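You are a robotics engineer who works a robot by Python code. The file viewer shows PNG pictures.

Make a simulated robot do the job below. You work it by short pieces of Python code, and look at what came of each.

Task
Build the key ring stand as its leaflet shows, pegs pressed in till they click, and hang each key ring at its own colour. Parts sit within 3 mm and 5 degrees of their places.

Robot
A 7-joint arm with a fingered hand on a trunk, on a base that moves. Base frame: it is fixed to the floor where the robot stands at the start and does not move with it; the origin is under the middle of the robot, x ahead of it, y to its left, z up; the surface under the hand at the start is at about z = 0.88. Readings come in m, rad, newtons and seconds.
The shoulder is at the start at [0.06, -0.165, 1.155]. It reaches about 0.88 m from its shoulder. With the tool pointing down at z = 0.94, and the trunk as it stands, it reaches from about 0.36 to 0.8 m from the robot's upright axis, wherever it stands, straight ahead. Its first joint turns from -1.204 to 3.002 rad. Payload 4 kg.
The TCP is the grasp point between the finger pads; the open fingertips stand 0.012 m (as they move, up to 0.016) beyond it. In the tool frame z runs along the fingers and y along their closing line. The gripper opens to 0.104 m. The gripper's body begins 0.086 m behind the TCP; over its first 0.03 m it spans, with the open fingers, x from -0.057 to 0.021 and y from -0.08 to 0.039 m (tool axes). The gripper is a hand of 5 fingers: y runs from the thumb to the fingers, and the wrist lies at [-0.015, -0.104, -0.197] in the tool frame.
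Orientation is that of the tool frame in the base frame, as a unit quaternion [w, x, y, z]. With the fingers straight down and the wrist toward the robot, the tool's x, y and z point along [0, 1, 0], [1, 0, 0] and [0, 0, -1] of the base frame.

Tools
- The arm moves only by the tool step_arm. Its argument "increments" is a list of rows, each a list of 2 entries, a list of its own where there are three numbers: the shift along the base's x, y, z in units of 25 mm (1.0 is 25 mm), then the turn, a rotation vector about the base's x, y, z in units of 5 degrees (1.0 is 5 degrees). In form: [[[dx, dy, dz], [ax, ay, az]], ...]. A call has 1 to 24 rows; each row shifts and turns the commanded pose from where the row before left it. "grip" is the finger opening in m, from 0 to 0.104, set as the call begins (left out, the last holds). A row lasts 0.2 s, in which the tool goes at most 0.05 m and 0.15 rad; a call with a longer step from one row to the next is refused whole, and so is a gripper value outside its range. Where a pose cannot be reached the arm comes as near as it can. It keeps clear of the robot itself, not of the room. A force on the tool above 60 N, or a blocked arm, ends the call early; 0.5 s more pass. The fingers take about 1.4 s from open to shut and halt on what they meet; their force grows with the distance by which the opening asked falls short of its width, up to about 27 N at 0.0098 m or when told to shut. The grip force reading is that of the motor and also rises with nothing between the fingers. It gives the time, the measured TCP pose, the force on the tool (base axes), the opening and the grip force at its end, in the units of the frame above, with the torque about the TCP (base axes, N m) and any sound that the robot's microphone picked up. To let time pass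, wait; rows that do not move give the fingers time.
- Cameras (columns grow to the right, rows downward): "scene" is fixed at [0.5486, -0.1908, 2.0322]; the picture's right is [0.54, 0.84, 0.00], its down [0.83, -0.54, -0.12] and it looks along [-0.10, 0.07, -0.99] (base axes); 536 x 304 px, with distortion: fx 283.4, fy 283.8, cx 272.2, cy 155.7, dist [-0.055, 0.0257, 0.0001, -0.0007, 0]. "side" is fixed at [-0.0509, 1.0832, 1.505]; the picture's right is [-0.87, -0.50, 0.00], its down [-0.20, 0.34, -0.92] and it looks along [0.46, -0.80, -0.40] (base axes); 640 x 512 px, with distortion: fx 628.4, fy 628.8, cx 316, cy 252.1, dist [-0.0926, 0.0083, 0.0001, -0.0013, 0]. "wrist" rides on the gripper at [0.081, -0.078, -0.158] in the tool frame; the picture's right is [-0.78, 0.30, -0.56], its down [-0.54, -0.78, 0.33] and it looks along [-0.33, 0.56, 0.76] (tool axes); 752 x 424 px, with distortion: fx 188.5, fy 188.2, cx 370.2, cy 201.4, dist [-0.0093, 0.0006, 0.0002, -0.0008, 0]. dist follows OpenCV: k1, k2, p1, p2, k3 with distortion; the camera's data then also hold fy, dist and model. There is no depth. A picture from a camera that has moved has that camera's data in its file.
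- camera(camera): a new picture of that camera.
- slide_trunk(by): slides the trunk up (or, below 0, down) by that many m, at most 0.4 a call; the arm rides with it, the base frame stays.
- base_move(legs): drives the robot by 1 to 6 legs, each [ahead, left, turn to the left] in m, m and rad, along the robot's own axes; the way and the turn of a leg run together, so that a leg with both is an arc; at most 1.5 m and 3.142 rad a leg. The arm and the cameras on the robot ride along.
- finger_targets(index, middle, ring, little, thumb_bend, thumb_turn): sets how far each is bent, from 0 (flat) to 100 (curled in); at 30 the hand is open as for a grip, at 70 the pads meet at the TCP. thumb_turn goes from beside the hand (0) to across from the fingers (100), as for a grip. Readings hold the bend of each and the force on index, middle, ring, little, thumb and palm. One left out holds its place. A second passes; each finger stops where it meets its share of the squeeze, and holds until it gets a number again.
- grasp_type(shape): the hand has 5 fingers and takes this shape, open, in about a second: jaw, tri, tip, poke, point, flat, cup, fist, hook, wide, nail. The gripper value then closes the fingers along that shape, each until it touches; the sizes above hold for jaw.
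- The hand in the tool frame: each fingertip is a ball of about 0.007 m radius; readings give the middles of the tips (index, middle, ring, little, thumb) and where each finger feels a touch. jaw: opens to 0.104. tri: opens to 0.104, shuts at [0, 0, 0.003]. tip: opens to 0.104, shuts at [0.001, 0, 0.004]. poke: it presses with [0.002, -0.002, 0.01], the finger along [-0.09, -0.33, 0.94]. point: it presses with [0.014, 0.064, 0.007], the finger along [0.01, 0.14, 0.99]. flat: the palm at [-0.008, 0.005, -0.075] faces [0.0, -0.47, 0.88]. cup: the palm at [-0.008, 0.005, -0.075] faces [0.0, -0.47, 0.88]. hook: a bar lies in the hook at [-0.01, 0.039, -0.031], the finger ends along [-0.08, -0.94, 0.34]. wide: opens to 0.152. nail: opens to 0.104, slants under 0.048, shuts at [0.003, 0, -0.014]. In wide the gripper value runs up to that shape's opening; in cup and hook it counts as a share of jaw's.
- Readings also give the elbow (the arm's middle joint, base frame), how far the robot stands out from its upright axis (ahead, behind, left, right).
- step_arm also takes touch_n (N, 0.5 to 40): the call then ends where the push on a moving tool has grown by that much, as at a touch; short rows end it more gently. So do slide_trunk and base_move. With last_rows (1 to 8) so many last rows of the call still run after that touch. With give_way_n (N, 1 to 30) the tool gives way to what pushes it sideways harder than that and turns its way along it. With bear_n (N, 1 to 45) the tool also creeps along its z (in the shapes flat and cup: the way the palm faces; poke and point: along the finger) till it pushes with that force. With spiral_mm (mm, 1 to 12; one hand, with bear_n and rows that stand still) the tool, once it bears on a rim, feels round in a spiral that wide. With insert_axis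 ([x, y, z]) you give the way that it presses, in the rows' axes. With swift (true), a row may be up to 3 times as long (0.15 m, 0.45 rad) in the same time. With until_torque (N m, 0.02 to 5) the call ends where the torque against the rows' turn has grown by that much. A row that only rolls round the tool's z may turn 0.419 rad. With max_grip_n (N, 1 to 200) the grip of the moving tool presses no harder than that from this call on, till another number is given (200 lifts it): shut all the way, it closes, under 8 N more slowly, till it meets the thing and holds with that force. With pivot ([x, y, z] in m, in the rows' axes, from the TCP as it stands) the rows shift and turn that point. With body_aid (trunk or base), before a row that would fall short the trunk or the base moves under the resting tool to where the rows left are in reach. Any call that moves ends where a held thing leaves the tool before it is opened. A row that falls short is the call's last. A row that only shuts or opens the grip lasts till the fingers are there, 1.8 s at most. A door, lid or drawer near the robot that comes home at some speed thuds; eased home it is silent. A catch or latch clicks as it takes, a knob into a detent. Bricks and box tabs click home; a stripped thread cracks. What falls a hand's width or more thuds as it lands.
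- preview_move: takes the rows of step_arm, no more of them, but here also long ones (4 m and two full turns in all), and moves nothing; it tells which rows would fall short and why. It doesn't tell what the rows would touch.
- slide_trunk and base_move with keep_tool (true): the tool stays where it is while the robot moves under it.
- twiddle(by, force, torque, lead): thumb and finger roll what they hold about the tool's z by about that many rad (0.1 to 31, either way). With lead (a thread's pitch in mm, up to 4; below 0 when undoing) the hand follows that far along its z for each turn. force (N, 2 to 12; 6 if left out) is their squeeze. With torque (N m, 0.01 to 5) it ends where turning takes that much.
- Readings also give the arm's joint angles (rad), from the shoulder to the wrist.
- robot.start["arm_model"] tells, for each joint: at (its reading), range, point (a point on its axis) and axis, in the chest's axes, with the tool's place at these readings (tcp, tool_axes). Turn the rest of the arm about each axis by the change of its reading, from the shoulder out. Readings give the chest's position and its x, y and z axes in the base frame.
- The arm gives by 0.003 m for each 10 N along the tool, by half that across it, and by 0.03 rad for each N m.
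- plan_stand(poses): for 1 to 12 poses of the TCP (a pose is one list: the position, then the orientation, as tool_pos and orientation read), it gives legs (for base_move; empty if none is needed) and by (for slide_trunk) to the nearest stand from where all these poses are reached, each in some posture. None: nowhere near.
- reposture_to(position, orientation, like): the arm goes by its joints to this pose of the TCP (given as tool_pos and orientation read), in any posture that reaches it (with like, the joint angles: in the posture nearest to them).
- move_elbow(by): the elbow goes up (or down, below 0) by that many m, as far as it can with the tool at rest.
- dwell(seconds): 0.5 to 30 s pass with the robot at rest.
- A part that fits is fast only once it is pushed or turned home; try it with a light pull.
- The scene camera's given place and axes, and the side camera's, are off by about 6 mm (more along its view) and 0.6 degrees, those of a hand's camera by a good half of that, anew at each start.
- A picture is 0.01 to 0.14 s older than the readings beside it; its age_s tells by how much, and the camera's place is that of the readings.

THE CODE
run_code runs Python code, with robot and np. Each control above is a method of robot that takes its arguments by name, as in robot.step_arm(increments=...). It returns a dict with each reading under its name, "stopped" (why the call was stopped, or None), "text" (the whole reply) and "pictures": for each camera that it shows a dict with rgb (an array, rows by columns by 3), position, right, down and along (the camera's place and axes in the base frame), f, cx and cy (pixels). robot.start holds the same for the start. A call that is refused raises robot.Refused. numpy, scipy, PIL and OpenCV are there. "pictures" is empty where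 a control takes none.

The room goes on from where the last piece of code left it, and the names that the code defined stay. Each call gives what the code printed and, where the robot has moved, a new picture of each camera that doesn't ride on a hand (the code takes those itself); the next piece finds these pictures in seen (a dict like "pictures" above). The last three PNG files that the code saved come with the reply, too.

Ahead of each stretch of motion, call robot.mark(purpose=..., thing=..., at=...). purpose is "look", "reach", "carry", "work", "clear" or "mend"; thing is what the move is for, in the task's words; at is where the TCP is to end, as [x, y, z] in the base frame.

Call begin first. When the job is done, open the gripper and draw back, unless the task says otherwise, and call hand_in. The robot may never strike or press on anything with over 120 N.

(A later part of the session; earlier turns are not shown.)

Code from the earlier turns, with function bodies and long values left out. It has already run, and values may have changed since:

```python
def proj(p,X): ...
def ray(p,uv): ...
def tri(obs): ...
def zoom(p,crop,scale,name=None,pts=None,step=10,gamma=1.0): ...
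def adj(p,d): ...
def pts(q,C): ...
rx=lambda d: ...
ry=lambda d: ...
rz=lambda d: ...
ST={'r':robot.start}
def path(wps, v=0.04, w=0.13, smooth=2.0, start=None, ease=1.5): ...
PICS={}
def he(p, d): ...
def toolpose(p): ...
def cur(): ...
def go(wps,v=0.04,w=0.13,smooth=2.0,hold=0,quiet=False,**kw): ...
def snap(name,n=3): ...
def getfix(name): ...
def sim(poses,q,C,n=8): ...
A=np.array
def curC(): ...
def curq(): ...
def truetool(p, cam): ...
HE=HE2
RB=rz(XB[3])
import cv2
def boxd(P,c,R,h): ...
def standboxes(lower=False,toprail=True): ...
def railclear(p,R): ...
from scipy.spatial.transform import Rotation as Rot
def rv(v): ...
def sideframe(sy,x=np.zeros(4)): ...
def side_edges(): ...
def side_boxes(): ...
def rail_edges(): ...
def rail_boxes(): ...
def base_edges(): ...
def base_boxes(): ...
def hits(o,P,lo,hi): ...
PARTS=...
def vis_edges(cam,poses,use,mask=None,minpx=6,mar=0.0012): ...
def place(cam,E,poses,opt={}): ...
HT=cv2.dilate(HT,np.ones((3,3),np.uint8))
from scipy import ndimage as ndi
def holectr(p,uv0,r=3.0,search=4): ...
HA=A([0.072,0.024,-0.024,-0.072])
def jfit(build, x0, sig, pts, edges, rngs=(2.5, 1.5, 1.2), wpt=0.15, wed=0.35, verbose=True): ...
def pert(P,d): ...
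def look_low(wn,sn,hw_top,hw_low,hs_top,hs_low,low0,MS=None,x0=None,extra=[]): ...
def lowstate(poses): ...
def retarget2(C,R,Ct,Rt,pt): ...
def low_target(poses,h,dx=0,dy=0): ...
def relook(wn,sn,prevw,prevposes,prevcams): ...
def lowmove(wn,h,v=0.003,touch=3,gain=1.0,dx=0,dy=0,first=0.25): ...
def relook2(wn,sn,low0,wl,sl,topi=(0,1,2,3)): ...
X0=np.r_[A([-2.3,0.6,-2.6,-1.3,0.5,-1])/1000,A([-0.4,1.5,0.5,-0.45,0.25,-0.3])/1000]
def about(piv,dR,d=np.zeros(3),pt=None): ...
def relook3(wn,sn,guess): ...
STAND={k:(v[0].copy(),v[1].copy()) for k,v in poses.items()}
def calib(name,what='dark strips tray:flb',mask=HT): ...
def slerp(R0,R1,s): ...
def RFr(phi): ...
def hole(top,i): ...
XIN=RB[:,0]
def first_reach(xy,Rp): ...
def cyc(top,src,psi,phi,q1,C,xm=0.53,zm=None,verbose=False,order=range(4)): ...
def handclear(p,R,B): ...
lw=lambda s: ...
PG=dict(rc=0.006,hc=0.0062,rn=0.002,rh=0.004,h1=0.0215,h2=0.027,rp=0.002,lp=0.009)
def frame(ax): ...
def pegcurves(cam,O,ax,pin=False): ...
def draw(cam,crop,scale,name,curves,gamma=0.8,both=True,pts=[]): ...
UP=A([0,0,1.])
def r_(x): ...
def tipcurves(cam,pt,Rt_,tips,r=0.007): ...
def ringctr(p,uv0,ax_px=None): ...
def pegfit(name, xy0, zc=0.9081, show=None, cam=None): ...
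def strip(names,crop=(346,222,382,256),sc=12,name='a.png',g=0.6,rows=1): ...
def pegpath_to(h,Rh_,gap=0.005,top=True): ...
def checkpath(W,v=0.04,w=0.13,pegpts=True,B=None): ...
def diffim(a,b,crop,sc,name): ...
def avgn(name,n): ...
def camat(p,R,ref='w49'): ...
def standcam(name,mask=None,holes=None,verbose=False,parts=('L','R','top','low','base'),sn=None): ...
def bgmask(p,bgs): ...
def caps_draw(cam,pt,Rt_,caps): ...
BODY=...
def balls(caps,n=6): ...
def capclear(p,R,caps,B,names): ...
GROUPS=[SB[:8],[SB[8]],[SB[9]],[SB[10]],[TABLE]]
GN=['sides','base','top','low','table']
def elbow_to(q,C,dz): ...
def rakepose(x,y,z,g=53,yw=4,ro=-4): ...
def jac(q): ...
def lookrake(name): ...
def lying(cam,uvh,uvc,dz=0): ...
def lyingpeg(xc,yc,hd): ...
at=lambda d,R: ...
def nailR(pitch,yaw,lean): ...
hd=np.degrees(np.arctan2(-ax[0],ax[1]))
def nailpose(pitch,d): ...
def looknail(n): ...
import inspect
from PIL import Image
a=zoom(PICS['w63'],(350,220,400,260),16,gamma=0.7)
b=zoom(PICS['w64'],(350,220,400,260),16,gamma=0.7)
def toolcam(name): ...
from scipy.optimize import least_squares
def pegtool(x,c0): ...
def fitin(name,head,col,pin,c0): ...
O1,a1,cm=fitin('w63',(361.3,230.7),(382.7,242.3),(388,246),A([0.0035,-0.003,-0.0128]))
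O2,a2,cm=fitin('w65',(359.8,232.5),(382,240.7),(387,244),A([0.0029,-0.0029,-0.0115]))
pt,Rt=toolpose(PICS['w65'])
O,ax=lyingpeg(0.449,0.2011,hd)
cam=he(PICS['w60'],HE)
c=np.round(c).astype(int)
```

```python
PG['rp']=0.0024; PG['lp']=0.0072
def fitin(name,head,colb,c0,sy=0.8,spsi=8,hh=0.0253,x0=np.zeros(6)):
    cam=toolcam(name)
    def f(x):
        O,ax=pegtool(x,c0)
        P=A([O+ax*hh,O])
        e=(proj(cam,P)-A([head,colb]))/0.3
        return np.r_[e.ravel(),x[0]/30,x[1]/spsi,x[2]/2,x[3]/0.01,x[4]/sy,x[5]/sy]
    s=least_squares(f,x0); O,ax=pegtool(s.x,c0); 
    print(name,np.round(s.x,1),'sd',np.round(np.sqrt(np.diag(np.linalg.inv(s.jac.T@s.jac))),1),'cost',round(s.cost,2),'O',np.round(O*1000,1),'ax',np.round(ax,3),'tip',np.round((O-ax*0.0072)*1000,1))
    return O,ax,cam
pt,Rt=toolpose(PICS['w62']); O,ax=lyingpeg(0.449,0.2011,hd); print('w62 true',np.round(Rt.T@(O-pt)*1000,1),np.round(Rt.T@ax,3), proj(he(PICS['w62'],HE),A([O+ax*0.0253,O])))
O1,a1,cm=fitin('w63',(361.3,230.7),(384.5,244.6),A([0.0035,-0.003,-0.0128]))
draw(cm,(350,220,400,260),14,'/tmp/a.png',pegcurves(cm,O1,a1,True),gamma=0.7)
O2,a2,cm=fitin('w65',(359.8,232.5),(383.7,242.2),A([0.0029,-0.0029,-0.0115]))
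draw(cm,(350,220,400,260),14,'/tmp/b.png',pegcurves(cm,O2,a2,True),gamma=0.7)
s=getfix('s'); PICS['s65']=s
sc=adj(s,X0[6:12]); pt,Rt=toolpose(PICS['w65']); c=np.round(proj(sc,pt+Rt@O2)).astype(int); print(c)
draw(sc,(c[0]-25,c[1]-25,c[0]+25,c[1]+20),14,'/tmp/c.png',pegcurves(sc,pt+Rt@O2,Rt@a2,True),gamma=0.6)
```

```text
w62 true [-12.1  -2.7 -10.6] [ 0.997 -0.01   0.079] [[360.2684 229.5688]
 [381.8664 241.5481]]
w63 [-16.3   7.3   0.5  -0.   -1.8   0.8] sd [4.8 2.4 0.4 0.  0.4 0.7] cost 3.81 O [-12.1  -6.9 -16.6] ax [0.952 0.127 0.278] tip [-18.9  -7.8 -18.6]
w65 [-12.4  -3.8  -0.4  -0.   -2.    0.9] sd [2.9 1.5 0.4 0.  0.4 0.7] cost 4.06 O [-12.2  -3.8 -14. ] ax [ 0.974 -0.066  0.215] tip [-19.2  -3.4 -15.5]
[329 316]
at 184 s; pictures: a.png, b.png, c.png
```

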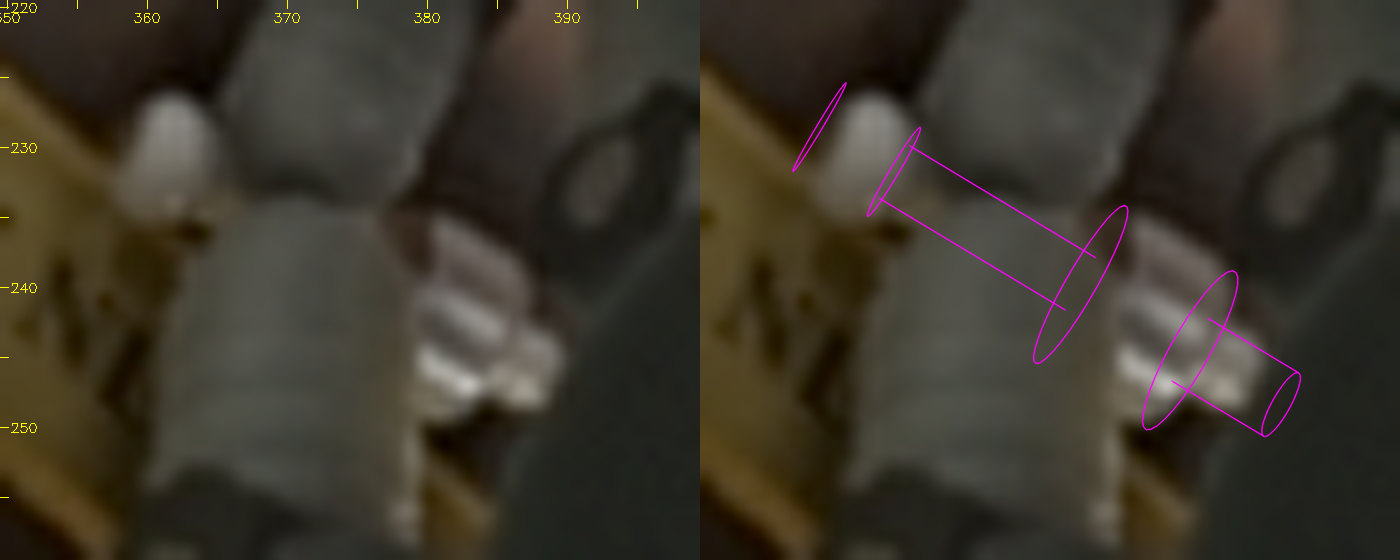

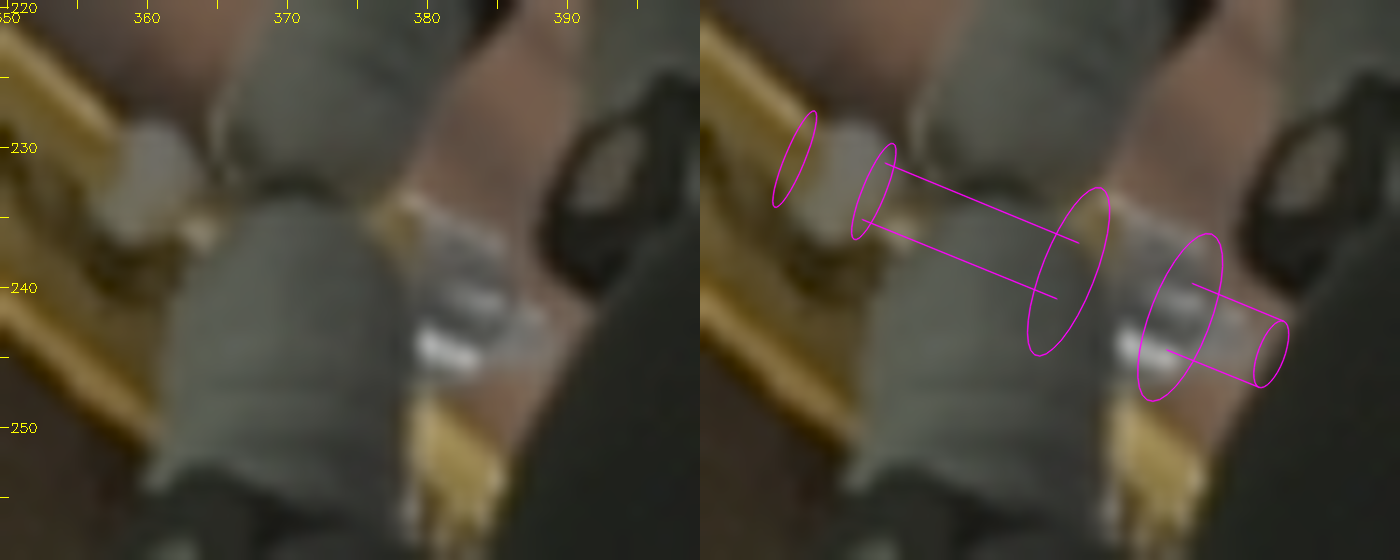

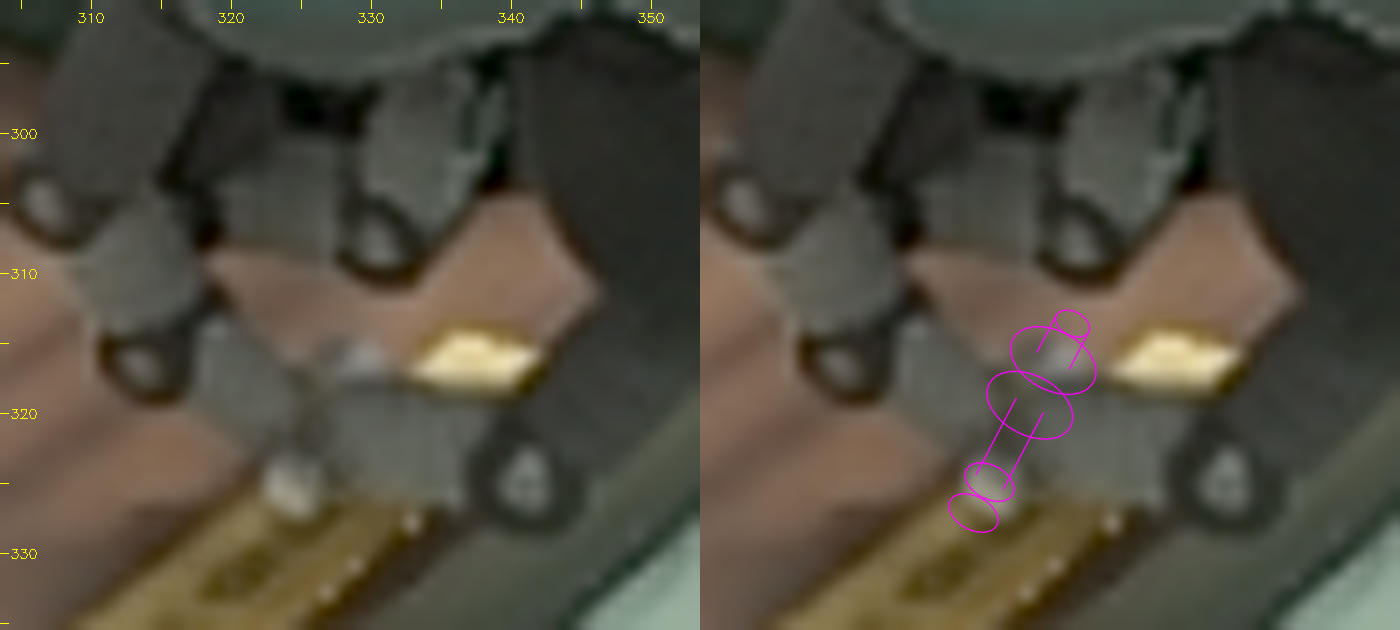

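```python
print(BODY)
wc=he(PICS['w65'],HE); pt,Rt=toolpose(PICS['w65'])
for nm,a,b in [('midDIP',(392.6,231.8),(330.8,307.7)),('thumbIP',(360.8,262.5),(341,324.7)),('head',(359.8,232.5),(324.5,325.5))]:
    try:
        o=tri([wc,sc],[a,b]); P=o[0] if isinstance(o,tuple) else o
        print(nm,np.round(Rt.T@(P-pt)*1000,1),o[1:] if isinstance(o,tuple) else '')
    except Exception as e: print(e)
print(ST['r']['fingertips'],ST['r']['bend'])
```

```text
[((0.01, 0.026, -0.086), (-0.044, 0.02, -0.092), 0.013), ((0.01, 0.026, -0.086), (0.002, -0.038, -0.126), 0.014), ((-0.044, 0.02, -0.092), (-0.032, -0.038, -0.126), 0.014), ((-0.015, -0.053, -0.122), (-0.015, -0.085, -0.17), 0.031), ((-0.015, -0.104, -0.197), (-0.015, -0.104, -0.197), 0.053), ((0.086, -0.086, -0.168), (0.086, -0.086, -0.168), 0.021)]
tri() takes 1 positional argument but 2 were given
tri() takes 1 positional argument but 2 were given
tri() takes 1 positional argument but 2 were given
[[0.0054, 0.0047, -0.0135], [-0.0091, -0.003, -0.0571], [-0.0247, -0.0063, -0.0641], [-0.0369, -0.0063, -0.0691], [0.0017, -0.0095, -0.0156]] [76.0, 100.0, 100.0, 100.0, 100.0, 100.0]
at 184 s; pictures: none, as the robot has not moved
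```

```python
for nm,a,b in [('midDIP',(392.6,231.8),(330.8,307.7)),('thumbIP',(360.8,262.5),(341,324.7)),('head',(359.8,232.5),(324.5,325.5))]:
    P,e=tri([(wc,A(a)),(sc,A(b))]); print(nm,np.round(Rt.T@(P-pt)*1000,1),e)
RN0=np.c_[-XIN,RB[:,1],-UP]; print(np.linalg.det(RN0))
def RN(roll,pit=0,yaw=0): return RB@rx(roll)@RB.T@RN0@ry(pit)@rz(yaw)
print(np.round(RN(20)@A([-0.015,-0.104,-0.197]),3))
PT=A([-0.019,-0.003,-0.013])
p0,R0=cur()
for i in (0,2,3):
  for roll in (0,15,30):
    R1=RN(roll); e=hole(True,i)-R1@PT-XIN*0.004
    W=[(A([0.385,0.2,0.96]),nailR(18,hd+8,3)),(A([0.375,0.18,1.05]),slerp(nailR(18,hd,3),R1,0.5)),(A([0.42,0.5*(0.18+e[1]),1.115]),slerp(nailR(18,hd,3),R1,0.9)),(e-XIN*0.03,R1),(e,R1)]
    o=sim([(p0,R0)]+W,curq(),curC())
    print(i,roll,'err %.4f margin %.2f'%(o[1],o[2]),np.round(o[4],3),np.round(o[0][-1],2),'elbow',np.round(pts(o[0][-1],curC())[3],3))
```

```text
midDIP [  0.5  -6.1 -42.7] [array([ 0.4, -0.3]), array([0.1, 0.2])]
thumbIP [  9.5 -34.8 -24.5] [array([ 0.2, -0.3]), array([0.1, 0.1])]
head [ 13.4  -6.8 -10.6] [array([-0.1,  0.1]), array([-0. , -0.1])]
1.0
[ 0.008 -0.166  0.15 ]
0 0 err 0.0001 margin 0.11 [0.026 0.072 0.125] [ 1.63 -0.29 -0.8   0.61  1.37 -1.53 -0.66] elbow [ 0.298 -0.021  1.185]
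0 15 err 0.0001 margin 0.19 [0.026 0.053 0.125] [ 1.47 -0.15 -0.79  0.9   1.48 -1.35 -0.62] elbow [ 0.311 -0.069  1.134]
0 30 err 0.0001 margin 0.19 [0.026 0.026 0.125] [ 1.35 -0.03 -0.8   1.06  1.64 -1.13 -0.67] elbow [ 0.311 -0.106  1.093]
2 0 err 0.0001 margin 0.19 [0.026 0.072 0.125] [ 1.5  -0.02 -0.78  1.    1.41 -1.64 -0.57] elbow [ 0.317 -0.109  1.144]
2 15 err 0.0001 margin 0.19 [0.026 0.053 0.125] [ 1.39  0.09 -0.74  1.16  1.54 -1.45 -0.58] elbow [ 0.314 -0.147  1.106]
2 30 err 0.0001 margin 0.19 [0.026 0.028 0.125] [ 1.28  0.19 -0.75  1.26  1.72 -1.22 -0.66] elbow [ 0.304 -0.181  1.073]
3 0 err 0.0001 margin 0.19 [0.026 0.072 0.125] [ 1.46  0.08 -0.75  1.11  1.44 -1.69 -0.57] elbow [ 0.317 -0.147  1.131]
3 15 err 0.0001 margin 0.19 [0.026 0.061 0.125] [ 1.36  0.19 -0.71  1.24  1.58 -1.49 -0.59] elbow [ 0.309 -0.182  1.097]
3 30 err 0.0001 margin 0.19 [0.026 0.053 0.125] [ 1.26  0.28 -0.72  1.33  1.77 -1.27 -0.67] elbow [ 0.296 -0.215  1.066]
at 184 s; pictures: none, as the robot has not moved
```

```python
NAILC=[((0.0054,0.0047,-0.0135),(0.006,0.022,-0.025),0.008),((0.006,0.022,-0.025),(0.008,0.035,-0.045),0.009),((0.008,0.035,-0.045),(0.01,0.026,-0.086),0.010),
 ((0.0017,-0.0095,-0.0156),(0.002,-0.034,-0.024),0.009),((0.002,-0.034,-0.024),(0.0,-0.046,-0.06),0.012),((0.0,-0.046,-0.06),(0,-0.04,-0.11),0.022),
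 ((-0.008,-0.005,-0.043),(-0.009,0.02,-0.043),0.008),((-0.009,0.02,-0.043),(-0.009,0.026,-0.086),0.009),
 ((-0.025,-0.005,-0.049),(-0.026,0.018,-0.048),0.008),((-0.026,0.018,-0.048),(-0.027,0.026,-0.086),0.009),
 ((-0.038,-0.003,-0.057),(-0.042,0.016,-0.058),0.008),((-0.042,0.016,-0.058),(-0.044,0.02,-0.09),0.009)]
axp=A([0.985,-0.13,0.09]); axp/=np.linalg.norm(axp)
PT=A([-0.019,-0.002,-0.0135])
def align(a,b):
    v=np.cross(a,b); return Rot.from_rotvec(v/np.linalg.norm(v)*np.arctan2(np.linalg.norm(v),a@b)).as_matrix()
R1=RN(10)@align(axp,A([1.,0,0])); print(np.round(R1@axp,3))
e=hole(True,0)-R1@PT-XIN*0.012
Rs=nailR(18,hd,3)
W=[(A([0.392,0.21,0.95]),nailR(18,hd+6,3),0.7),(A([0.378,0.21,1.03]),slerp(Rs,R1,0.45)),(A([0.425,0.24,1.10]),slerp(Rs,R1,0.85)),(e-XIN*0.02,R1),(e,R1,0.5)]
P=path(W,v=0.03,w=0.12)
o=sim([cur()]+P,curq(),curC(),n=2); print(len(P),'err %.4f margin %.2f'%(o[1],o[2]),np.round(o[4],3),np.round(o[0][-1],2))
for pp,RR in P: print(np.round(pp,3),capclear(pp,RR,BODY+NAILC,GROUPS,GN))
print(capclear(e+XIN*0.0192,R1,BODY+NAILC,GROUPS,GN))
```

```text
[-0.999  0.04  -0.   ]
17 err 0.0001 margin 0.21 [0.025 0.059 0.135] [ 1.49 -0.19 -0.75  0.86  1.39 -1.43 -0.44]
[0.428 0.21  0.93 ] {'sides': 54.5, 'base': 19.4, 'top': 119.3, 'low': 24.5, 'table': 48.6}
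[0.415 0.21  0.937] {'sides': 59.3, 'base': 27.8, 'top': 124.7, 'low': 34.5, 'table': 55.2}
[0.399 0.21  0.948] {'sides': 67.1, 'base': 42.2, 'top': 131.0, 'low': 44.5, 'table': 65.8}
[0.39  0.21  0.963] {'sides': 70.9, 'base': 59.7, 'top': 129.0, 'low': 51.6, 'table': 81.3}
[0.386 0.21  0.982] {'sides': 73.7, 'base': 78.5, 'top': 120.1, 'low': 55.0, 'table': 100.6}
[0.383 0.21  1.001] {'sides': 75.1, 'base': 97.6, 'top': 112.7, 'low': 54.0, 'table': 120.3}
[0.381 0.21  1.019] {'sides': 80.6, 'base': 116.3, 'top': 107.3, 'low': 57.4, 'table': 139.7}
[0.384 0.214 1.036] {'sides': 87.6, 'base': 132.1, 'top': 98.4, 'low': 60.5, 'table': 157.6}
[0.393 0.219 1.052] {'sides': 86.7, 'base': 145.4, 'top': 84.3, 'low': 62.8, 'table': 173.5}
[0.403 0.226 1.067] {'sides': 82.9, 'base': 159.1, 'top': 70.7, 'low': 67.2, 'table': 189.0}
[0.413 0.233 1.083] {'sides': 83.1, 'base': 173.9, 'top': 61.0, 'low': 67.2, 'table': 204.4}
[0.426 0.241 1.097] {'sides': 77.2, 'base': 187.7, 'top': 48.6, 'low': 67.9, 'table': 218.3}
[0.444 0.255 1.107] {'sides': 53.8, 'base': 198.1, 'top': 32.7, 'low': 67.7, 'table': 228.8}
[0.466 0.271 1.115] {'sides': 28.8, 'base': 205.8, 'top': 20.3, 'low': 70.1, 'table': 236.4}
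[0.484 0.281 1.119] {'sides': 18.1, 'base': 210.1, 'top': 16.0, 'low': 74.2, 'table': 240.8}
[0.495 0.282 1.12 ] {'sides': 13.3, 'base': 211.0, 'top': 11.9, 'low': 75.8, 'table': 241.6}
[0.499 0.282 1.12 ] {'sides': 10.0, 'base': 211.0, 'top': 10.9, 'low': 76.4, 'table': 241.6}
{'sides': -4.1, 'base': 211.0, 'top': 4.1, 'low': 81.7, 'table': 241.6}
at 184 s; pictures: none, as the robot has not moved
```

```python
e=hole(True,1)-R1@PT-XIN*0.010
W=[(A([0.395,0.21,0.95]),nailR(18,hd+6,3),0.7),(A([0.385,0.21,1.03]),slerp(Rs,R1,0.45)),(A([0.43,0.22,1.10]),slerp(Rs,R1,0.85)),(e-XIN*0.02,R1),(e,R1,0.5)]
P=path(W,v=0.03,w=0.12)
o=sim([cur()]+P,curq(),curC(),n=2); print(len(P),'err %.4f margin %.2f'%(o[1],o[2]),np.round(o[4],3),np.round(o[0][-1],2))
print([min(capclear(pp,RR,BODY+NAILC,GROUPS,GN).values()) for pp,RR in P]); print(capclear(e+XIN*0.0172,R1,BODY+NAILC,GROUPS,GN))
robot.mark(purpose='carry',thing='silver peg',at=[float(x) for x in np.round(e,4)])
r=go(W,v=0.03,w=0.12)
p=snap('w66'); PICS['s66']=getfix('s')
zoom(p,(330,190,430,290),9,'/tmp/a.png',gamma=0.7)
Image.fromarray(p['rgb'].astype(np.uint8)).resize((1504,848),Image.LANCZOS).save('/tmp/b.png')
sc=adj(PICS['s66'],X0[6:12]); c=np.round(proj(sc,hole(True,1))).astype(int)
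zoom(sc,(c[0]-25,c[1]-30,c[0]+45,c[1]+25),14,'/tmp/c.png',gamma=0.7);
```

```text
16 err 0.0001 margin 0.23 [0.026 0.059 0.139] [ 1.45 -0.07 -0.74  1.01  1.42 -1.49 -0.42]
[19.6, 28.8, 43.1, 48.8, 49.7, 49.0, 52.8, 56.6, 59.9, 61.1, 52.0, 35.9, 20.3, 15.2, 11.3, 10.7]
{'sides': 39.3, 'base': 211.0, 'top': 4.1, 'low': 81.7, 'table': 241.6}
t 187.7 | stopped None | tool_pos [0.5013, 0.2338, 1.1154] | ft_force [-0.3, 0.2, 0.6] | moment [0.01, -0.01, 0.0] | width 0.0001 | grip_force 5.1 | finger forces [3.9, 0.0, 0.0, 0.1, 3.4, 0.0] | joint angles [1.477, -0.026, -0.85, 1.03, 1.518, -1.415, -0.401] | elbow [0.3176, -0.1084, 1.1368]
    touch : [[0.0029, -0.0018, -0.0099], None, None, None, [0.0037, -0.0048, -0.0107]]
   err mm [-0.6 -1.2 -1.2] deg [ 0.4  -0.16 -0.06]
at 188 s; pictures: scene, side, a.png, b.png, c.png
```

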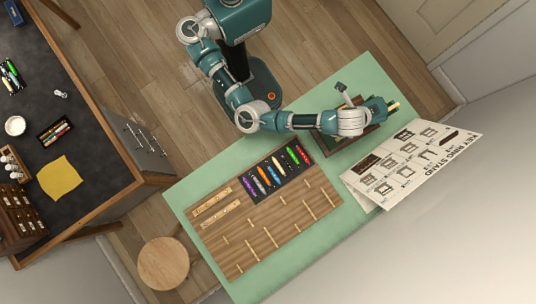

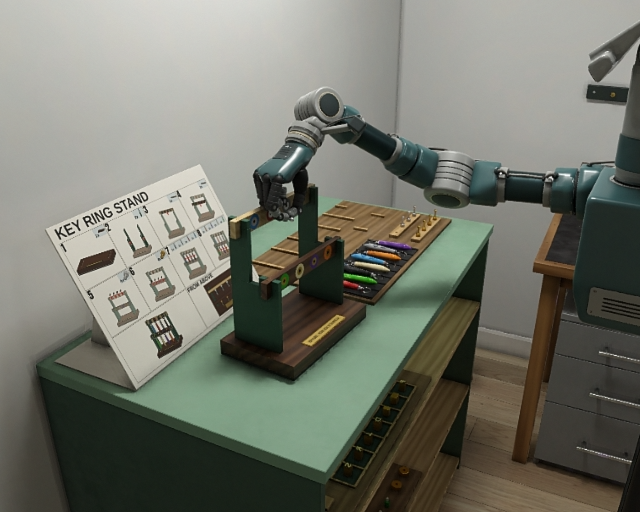

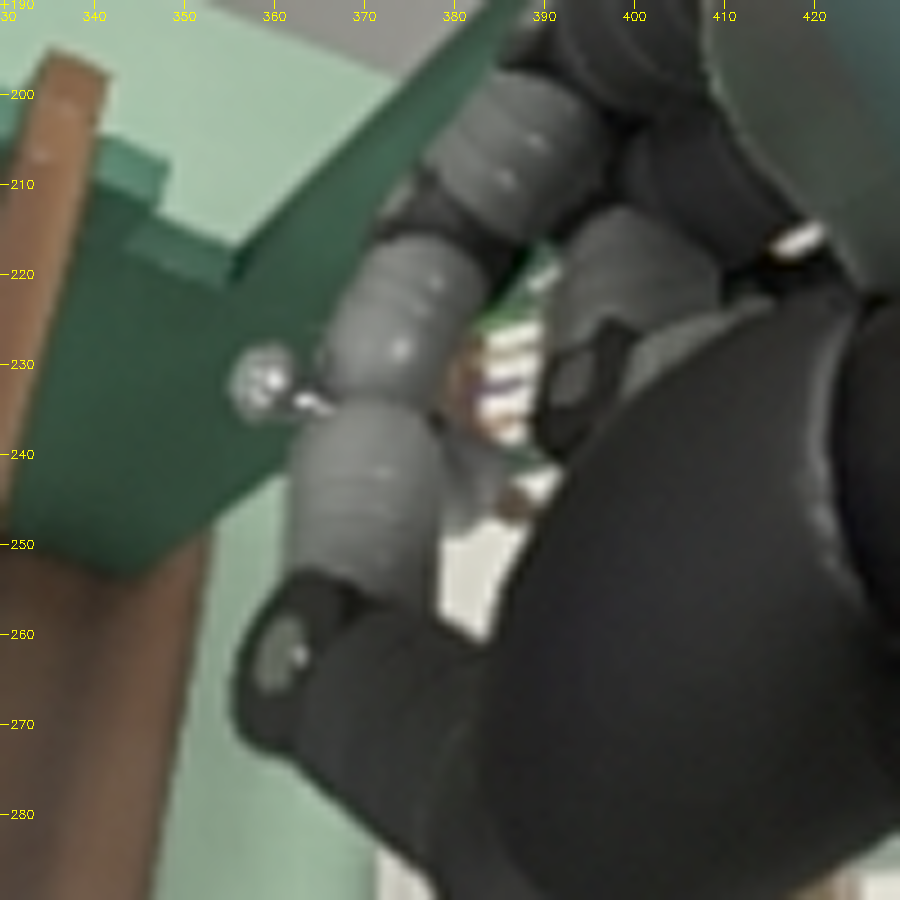

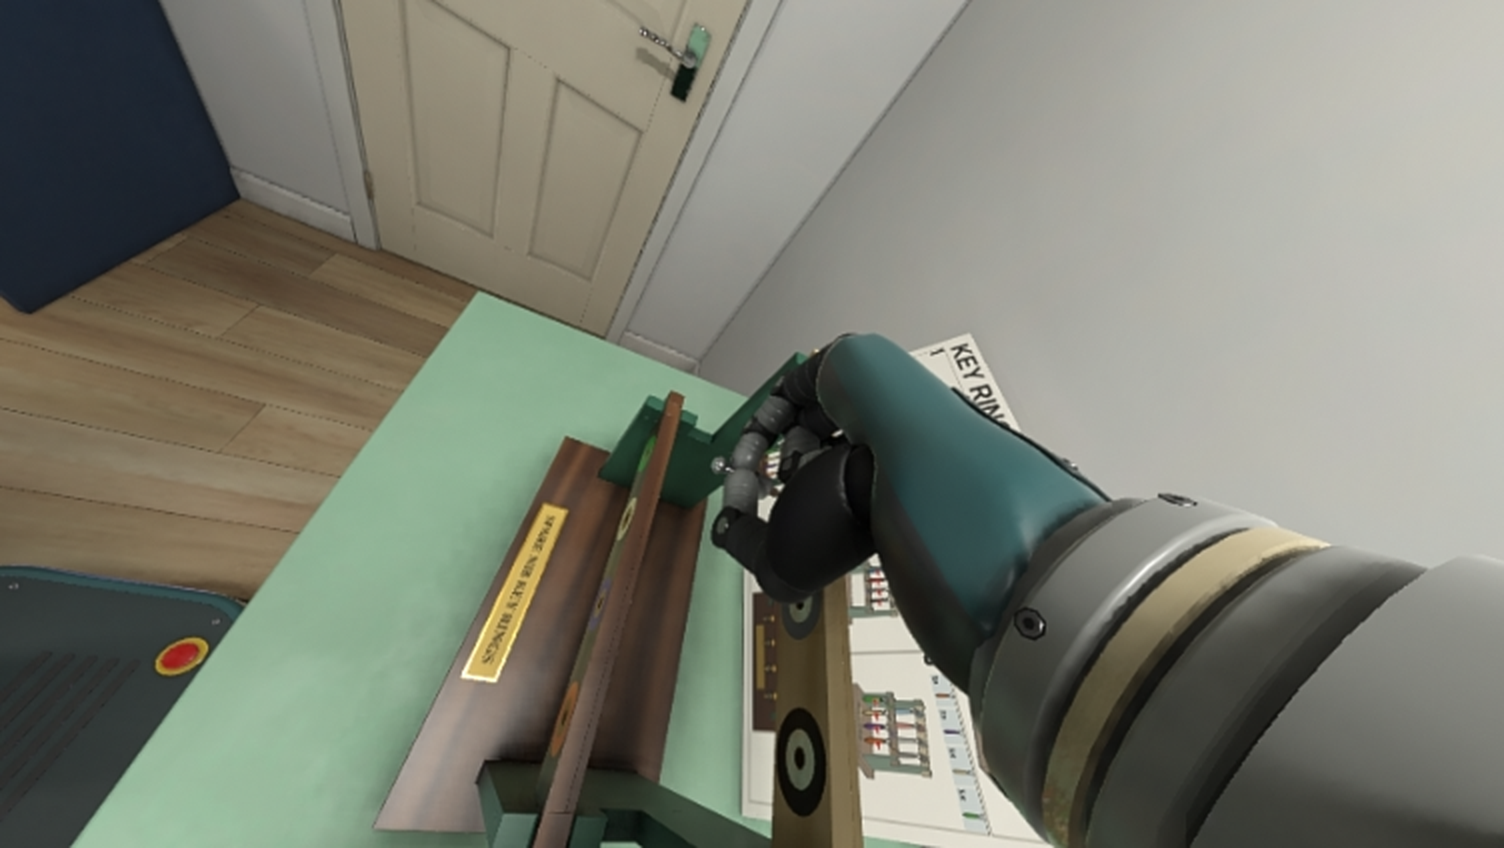

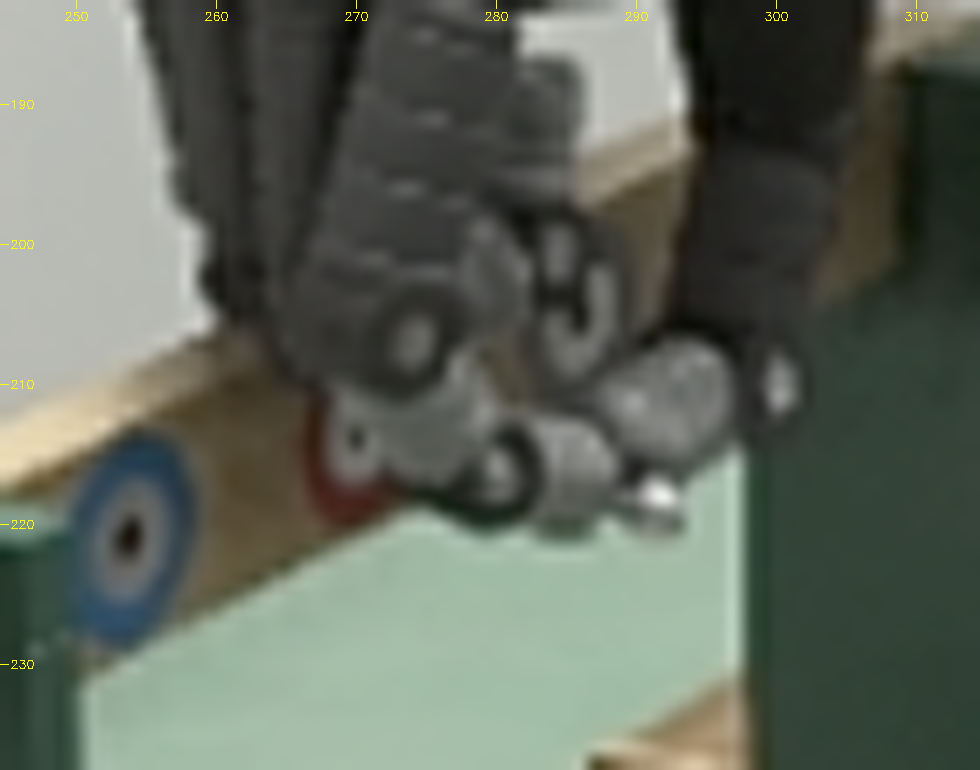

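```python
p=snap('w66',10)
a=zoom(p,(350,220,400,260),24,'/tmp/a.png',gamma=0.8,step=5)
print(type(HT),getattr(HT,'shape',None), HT if not hasattr(HT,'shape') or HT.size<100 else '')
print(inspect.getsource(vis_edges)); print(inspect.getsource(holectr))
```

```text
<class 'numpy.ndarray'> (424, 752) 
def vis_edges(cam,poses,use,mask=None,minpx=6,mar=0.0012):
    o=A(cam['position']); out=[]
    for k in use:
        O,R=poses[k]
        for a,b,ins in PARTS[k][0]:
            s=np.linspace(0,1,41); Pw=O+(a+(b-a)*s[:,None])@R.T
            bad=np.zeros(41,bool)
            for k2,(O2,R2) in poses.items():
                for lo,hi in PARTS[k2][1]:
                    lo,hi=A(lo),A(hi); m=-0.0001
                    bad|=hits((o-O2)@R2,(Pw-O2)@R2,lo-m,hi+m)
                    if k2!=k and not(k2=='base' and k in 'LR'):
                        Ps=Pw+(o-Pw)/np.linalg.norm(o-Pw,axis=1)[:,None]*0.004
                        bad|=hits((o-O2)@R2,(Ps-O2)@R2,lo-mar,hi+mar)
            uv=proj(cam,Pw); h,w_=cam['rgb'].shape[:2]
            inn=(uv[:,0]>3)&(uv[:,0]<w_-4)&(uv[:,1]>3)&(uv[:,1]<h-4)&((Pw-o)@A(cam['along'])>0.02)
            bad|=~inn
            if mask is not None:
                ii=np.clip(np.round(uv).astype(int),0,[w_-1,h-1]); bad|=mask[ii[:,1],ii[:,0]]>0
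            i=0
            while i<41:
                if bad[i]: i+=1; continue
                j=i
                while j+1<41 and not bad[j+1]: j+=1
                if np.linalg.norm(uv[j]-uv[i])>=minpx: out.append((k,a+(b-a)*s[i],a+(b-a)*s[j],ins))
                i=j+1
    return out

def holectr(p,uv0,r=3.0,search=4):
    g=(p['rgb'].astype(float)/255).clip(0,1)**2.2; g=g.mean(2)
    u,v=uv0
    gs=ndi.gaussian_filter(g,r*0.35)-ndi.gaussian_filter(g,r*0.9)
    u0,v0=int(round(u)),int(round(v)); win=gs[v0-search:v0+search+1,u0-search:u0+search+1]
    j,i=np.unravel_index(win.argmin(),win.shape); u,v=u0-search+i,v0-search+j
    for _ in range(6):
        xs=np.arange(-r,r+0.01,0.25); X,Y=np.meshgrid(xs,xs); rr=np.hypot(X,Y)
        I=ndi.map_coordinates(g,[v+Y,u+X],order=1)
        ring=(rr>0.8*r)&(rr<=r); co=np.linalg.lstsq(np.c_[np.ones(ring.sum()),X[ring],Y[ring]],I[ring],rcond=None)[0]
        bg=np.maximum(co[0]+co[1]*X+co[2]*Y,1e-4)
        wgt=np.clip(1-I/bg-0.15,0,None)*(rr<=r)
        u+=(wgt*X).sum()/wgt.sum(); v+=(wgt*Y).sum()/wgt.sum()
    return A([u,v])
at 188 s; pictures: a.png
```

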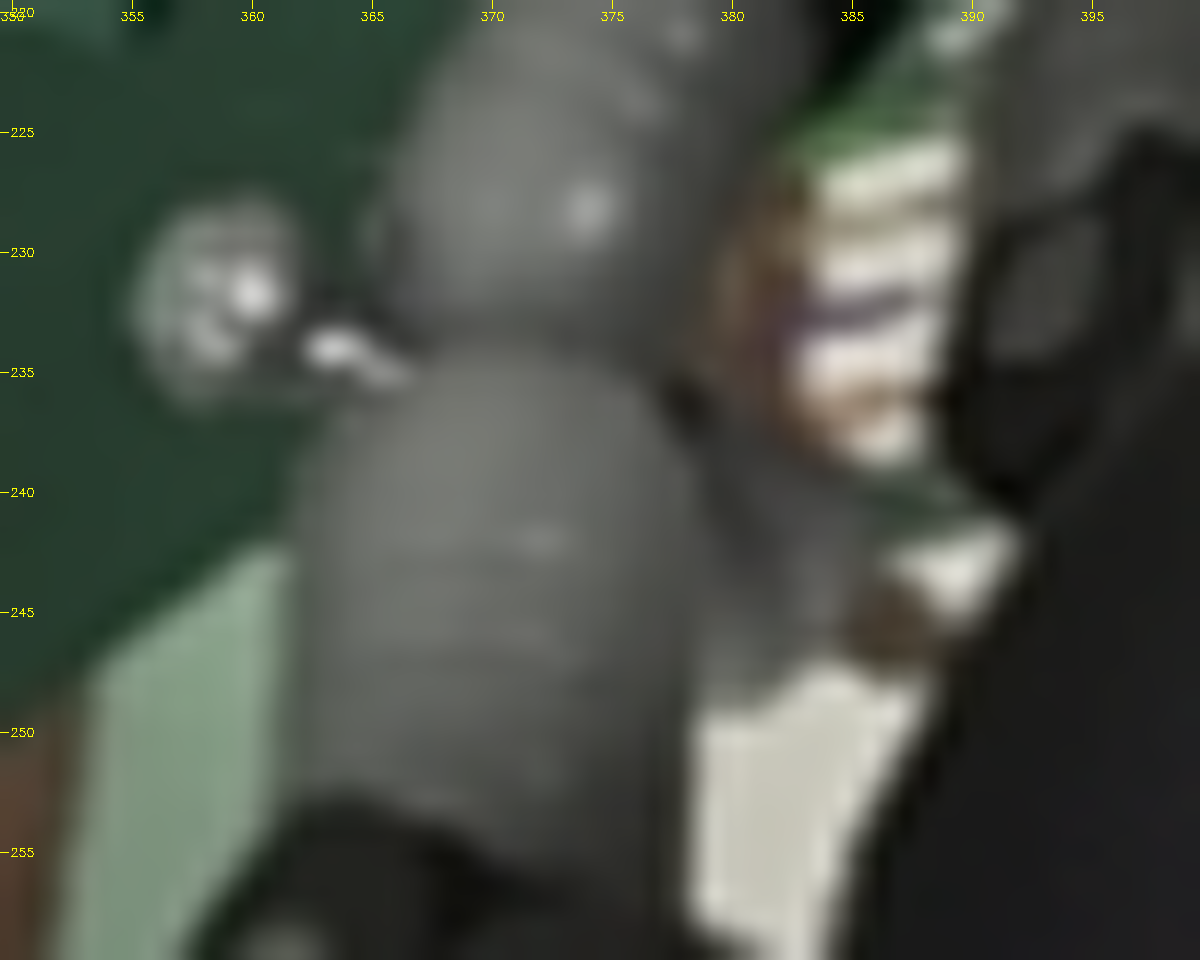

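```python
HN=np.zeros((424,752),np.uint8)
cv2.fillPoly(HN,[np.array([(352,225),(375,200),(392,180),(410,166),(430,163),(470,185),(520,220),(560,244),(600,243),(752,275),(752,424),(520,424),(490,380),(485,345),(440,305),(432,285),(415,300),(395,305),(375,292),(352,272),(356,245)],np.int32)],1)
HN=cv2.dilate(HN,np.ones((7,7),np.uint8))
cw=standcam('w66',HN,{('top',3):2.6},verbose=True)
def standcurves():
    out=[]
    for k in ('L','R','top','low','base'):
        O,R=STAND[k]
        for a,b,ins in PARTS[k][0]: out.append(A([O+R@a,O+R@b]))
    t=np.linspace(0,2*np.pi,33)
    for tp in (True,False):
        for i in range(4):
            for rr in (0.0026,0.013): out.append(hole(tp,i)+rr*(np.cos(t)[:,None]*RB[:,1]+np.sin(t)[:,None]*UP))
    return out
draw(cw,(220,170,450,424),4,'/tmp/a.png',standcurves())
```

```text
pt res [[0.09, 2.63]]
{('w', 'L'): (58, 0.26), ('w', 'R'): (101, 0.28), ('w', 'top'): (99, 0.11), ('w', 'low'): (116, 0.18), ('w', 'base'): (100, 0.2)}
[-2.68  2.76  0.34 -2.65 -3.54 -1.59] [0.25 0.2  0.11 0.65 0.93 0.63]
at 188 s; pictures: a.png
```

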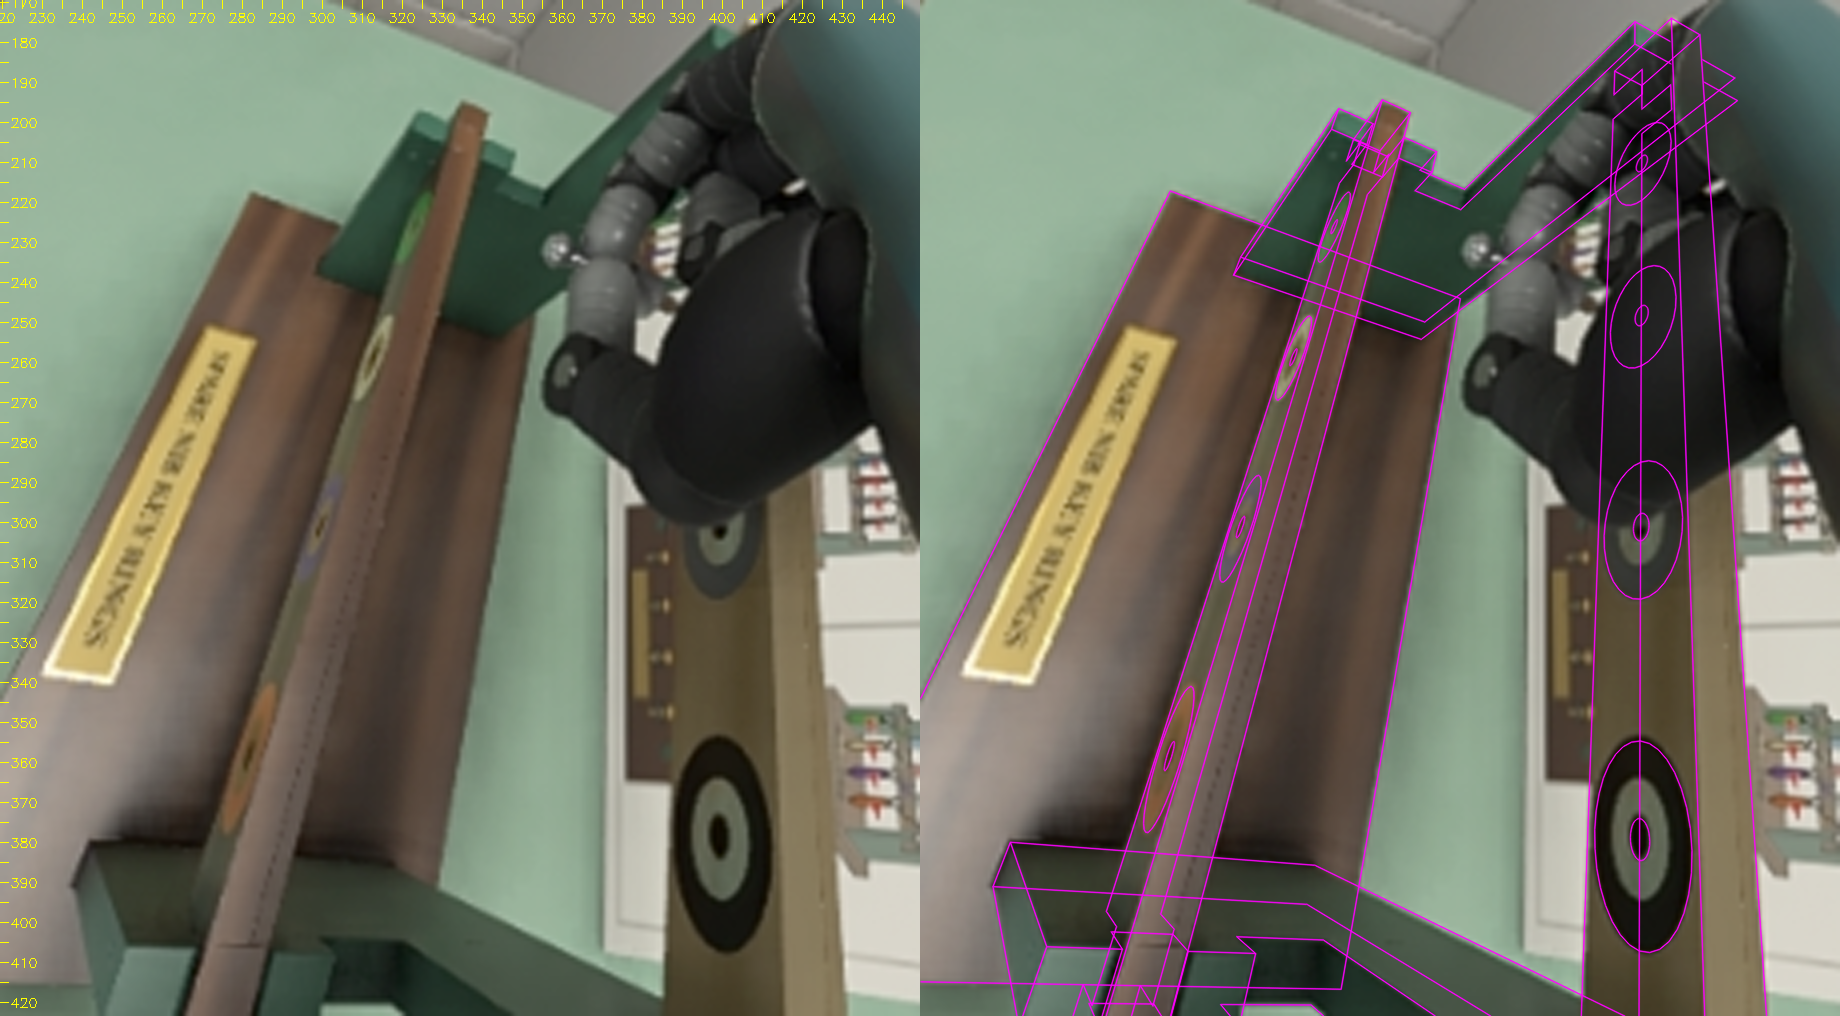

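```python
def standcam2(cam,mask=None,pts_=(),verbose=True,parts=('L','R','top','low','base'),sig=[0.004]*3+[0.008]*3):
    P=STAND; build=lambda x:({'w':adj(cam,x)},P)
    pl=[('w',k,A([HA[i],0,0]),A(uv,float)) for k,i,uv in pts_]
    x=np.zeros(6)
    if pl: x=jfit(build,np.zeros(6),sig,pl,{},rngs=(),verbose=False)
    E={'w':vis_edges(adj(cam,x),P,parts,mask)}
    x=jfit(build,np.zeros(6),sig,pl,E,verbose=verbose)
    if verbose: print(np.round(x*1000,2),np.round(jfit.sd*1000,2))
    return adj(cam,x)
w0=he(PICS['w66'],HE)
h3=holectr(w0,(399.4,378.3),7.5,2); print(h3)
cw=standcam2(w0,HN,[('top',3,h3)])
tp,tR=truetool(PICS['w66'],cw); pt,Rt=toolpose(PICS['w66']); print('true-meas',np.round((tp-pt)*1000,1),np.round(np.degrees(Rot.from_matrix(tR@Rt.T).as_rotvec()),2),'true-cmd',np.round((tp-cur()[0])*1000,1))
sc=adj(PICS['s66'],X0[6:12])
MS=np.zeros((512,640),np.uint8); cv2.rectangle(MS,(250,90),(312,224),1,-1)
hb=holectr(sc,(253.8,221),2.6,1); print(hb, proj(sc,hole(True,0)), proj(sc,hole(True,1)))
cs=standcam2(sc,MS,[('top',0,hb)]); print(proj(cs,hole(True,1)))
P,e_=tri([(cw,A([358.7,232.2])),(cs,A([291.4,218.8]))]); print('head',np.round(P,4),np.round(tR.T@(P-tp)*1000,1),e_)
draw(cs,(245,185,315,235),12,'/tmp/a.png',standcurves(),gamma=0.7)
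```

```text
[395.4888 378.6492]
pt res [[0.24, 0.23]]
{('w', 'L'): (57, 0.26), ('w', 'R'): (69, 0.48), ('w', 'top'): (36, 0.87), ('w', 'low'): (75, 0.83), ('w', 'base'): (101, 0.24)}
[ 2.77  2.29  1.5  -1.64 11.28 -0.32] [0.29 0.21 0.14 0.61 1.01 0.78]
true-meas [1.1 2.  0.5] [-0.09  0.65 -0.02] true-cmd [ 0.6  0.8 -0.7]
[253.6405 221.0266] [253.7518 221.0136] [270.4147 212.8092]
pt res [[0.03, 0.11]]
{('w', 'L'): (134, 0.18), ('w', 'R'): (92, 0.18), ('w', 'top'): (26, 0.14), ('w', 'low'): (91, 0.19), ('w', 'base'): (70, 0.22)}
[-1.97  0.58  1.53  1.06 -0.42  0.74] [1.21 0.78 1.04 0.81 1.07 0.86]
[270.3177 212.9176]
head [0.4844 0.2282 1.1288] [14.9 -7.2 -9.5] [array([-1. ,  0.2]), array([-0.5, -0.3])]
at 188 s; pictures: a.png
```

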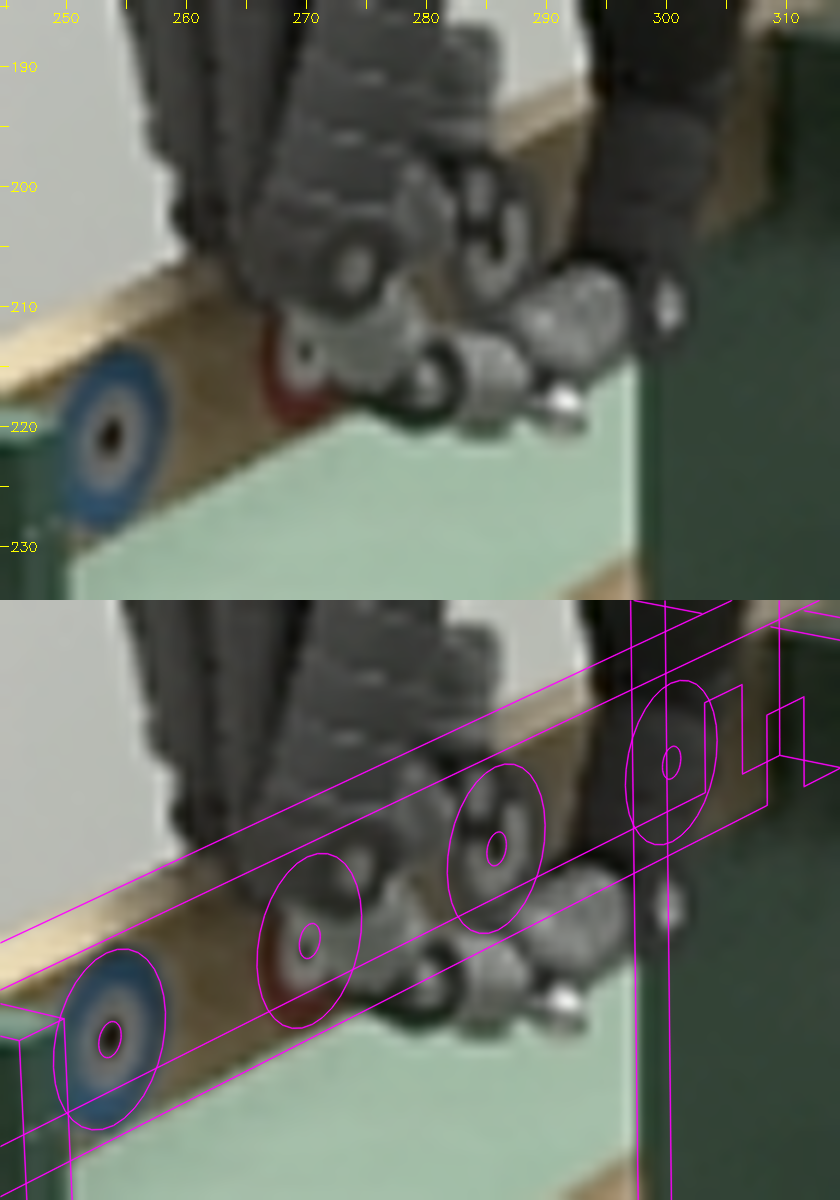

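```python
def holec2(cam,top,i,rin=0.0050,it=4):
    # centroid of the dark spot, measured in the rail's plane
    g=(cam['rgb'].astype(float)/255).mean(2)**2.2; c=hole(top,i).copy(); xs=np.linspace(-1,1,41); X,Y=np.meshgrid(xs,xs); rr=np.hypot(X,Y); m=rr<=1
    for _ in range(it):
        Pw=c+rin*(X[...,None]*RB[:,1]+Y[...,None]*UP); uv=proj(cam,Pw); I=ndi.map_coordinates(g,[uv[...,1],uv[...,0]],order=1)
        bg=np.median(I[(rr>0.8)&m]); w=np.clip(1-I/bg-0.25,0,None)*m
        c=(Pw*w[...,None]).sum((0,1))/w.sum()
    return proj(cam,c)
cw0=standcam2(w0,HN,[],verbose=False); h3=holec2(cw0,True,3); print(h3,proj(cw0,hole(True,3)))
cw=standcam2(w0,HN,[('top',3,h3)])
tp,tR=truetool(PICS['w66'],cw); print('true-meas',np.round((tp-pt)*1000,1),np.round(np.degrees(Rot.from_matrix(tR@Rt.T).as_rotvec()),2),'true-cmd',np.round((tp-cur()[0])*1000,1))
P,e_=tri([(cw,A([358.7,232.2])),(cs,A([291.4,218.8]))]); print('head',np.round(P,4),np.round(tR.T@(P-tp)*1000,1),e_)
O3,a3,cm=fitin('w66',(358.7,232.2),(382.8,244.4),A([0.0033,-0.0033,-0.0103]))
for nm,(O_,a_) in {'fit':(O3,a3)}.items():
    print(nm,'head',np.round((O_+a_*0.0253)*1000,1),'tip rel hole',np.round(RB.T@(tp+tR@(O_-a_*0.0072)-hole(True,1))*1000,1),'axis',np.round(RB.T@tR@a_,3))
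print('head rel hole',np.round(RB.T@(P-hole(True,1))*1000,1))
for t in ST['r']['touch']:
    if t: print('touch rel hole',np.round(RB.T@(tp+tR@A(t)-hole(True,1))*1000,1))
for uv in [(382.8,244.4),(387.6,246.3)]:
    d=ray(cw,A(uv)); 
    print(uv,[np.round(RB.T@(cw['position']+d*s-hole(True,1))*1000,1).tolist() for s in (0.186,0.189,0.192,0.195,0.198)])
```

```text
[399.31   378.5508] [399.4833 379.5919]
pt res [[0.15, 0.76]]
{('w', 'L'): (58, 0.27), ('w', 'R'): (102, 0.26), ('w', 'top'): (102, 0.11), ('w', 'low'): (116, 0.18), ('w', 'base'): (100, 0.19)}
[-2.7   2.72  0.36 -2.52 -3.64 -1.36] [0.25 0.2  0.11 0.64 0.93 0.63]
true-meas [-2.   2.2  0.4] [-0.14 -0.21 -0.08] true-cmd [-2.6  1.  -0.8]
head [0.4825 0.2291 1.1287] [13.7 -6.2 -9.6] [array([ 0.5, -0.1]), array([0.2, 0.1])]
w66 [-20.7   4.9  -0.3  -0.   -2.1   0.9] sd [7.3 3.3 0.4 0.  0.4 0.7] cost 4.99 O [-11.2  -6.8 -14.9] ax [0.932 0.086 0.352] tip [-18.   -7.4 -17.5]
fit head [12.3 -4.6 -6. ] tip rel hole [-14.1  -5.    2.4] axis [-0.939  0.255 -0.232]
head rel hole [-45.9   1.2  -1.8]
touch rel hole [-34.6   4.2  -1.8]
touch rel hole [-35.7   1.2  -1.5]
(382.8, 244.4) [[-19.2, -1.8, -1.8], [-17.8, -0.4, -4.1], [-16.4, 1.0, -6.3], [-14.9, 2.4, -8.5], [-13.5, 3.8, -10.8]]
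(387.6, 246.3) [[-15.0, -3.0, 0.2], [-13.5, -1.7, -2.0], [-12.0, -0.3, -4.2], [-10.5, 1.1, -6.4], [-9.0, 2.4, -8.6]]
at 188 s; pictures: none, as the robot has not moved
```

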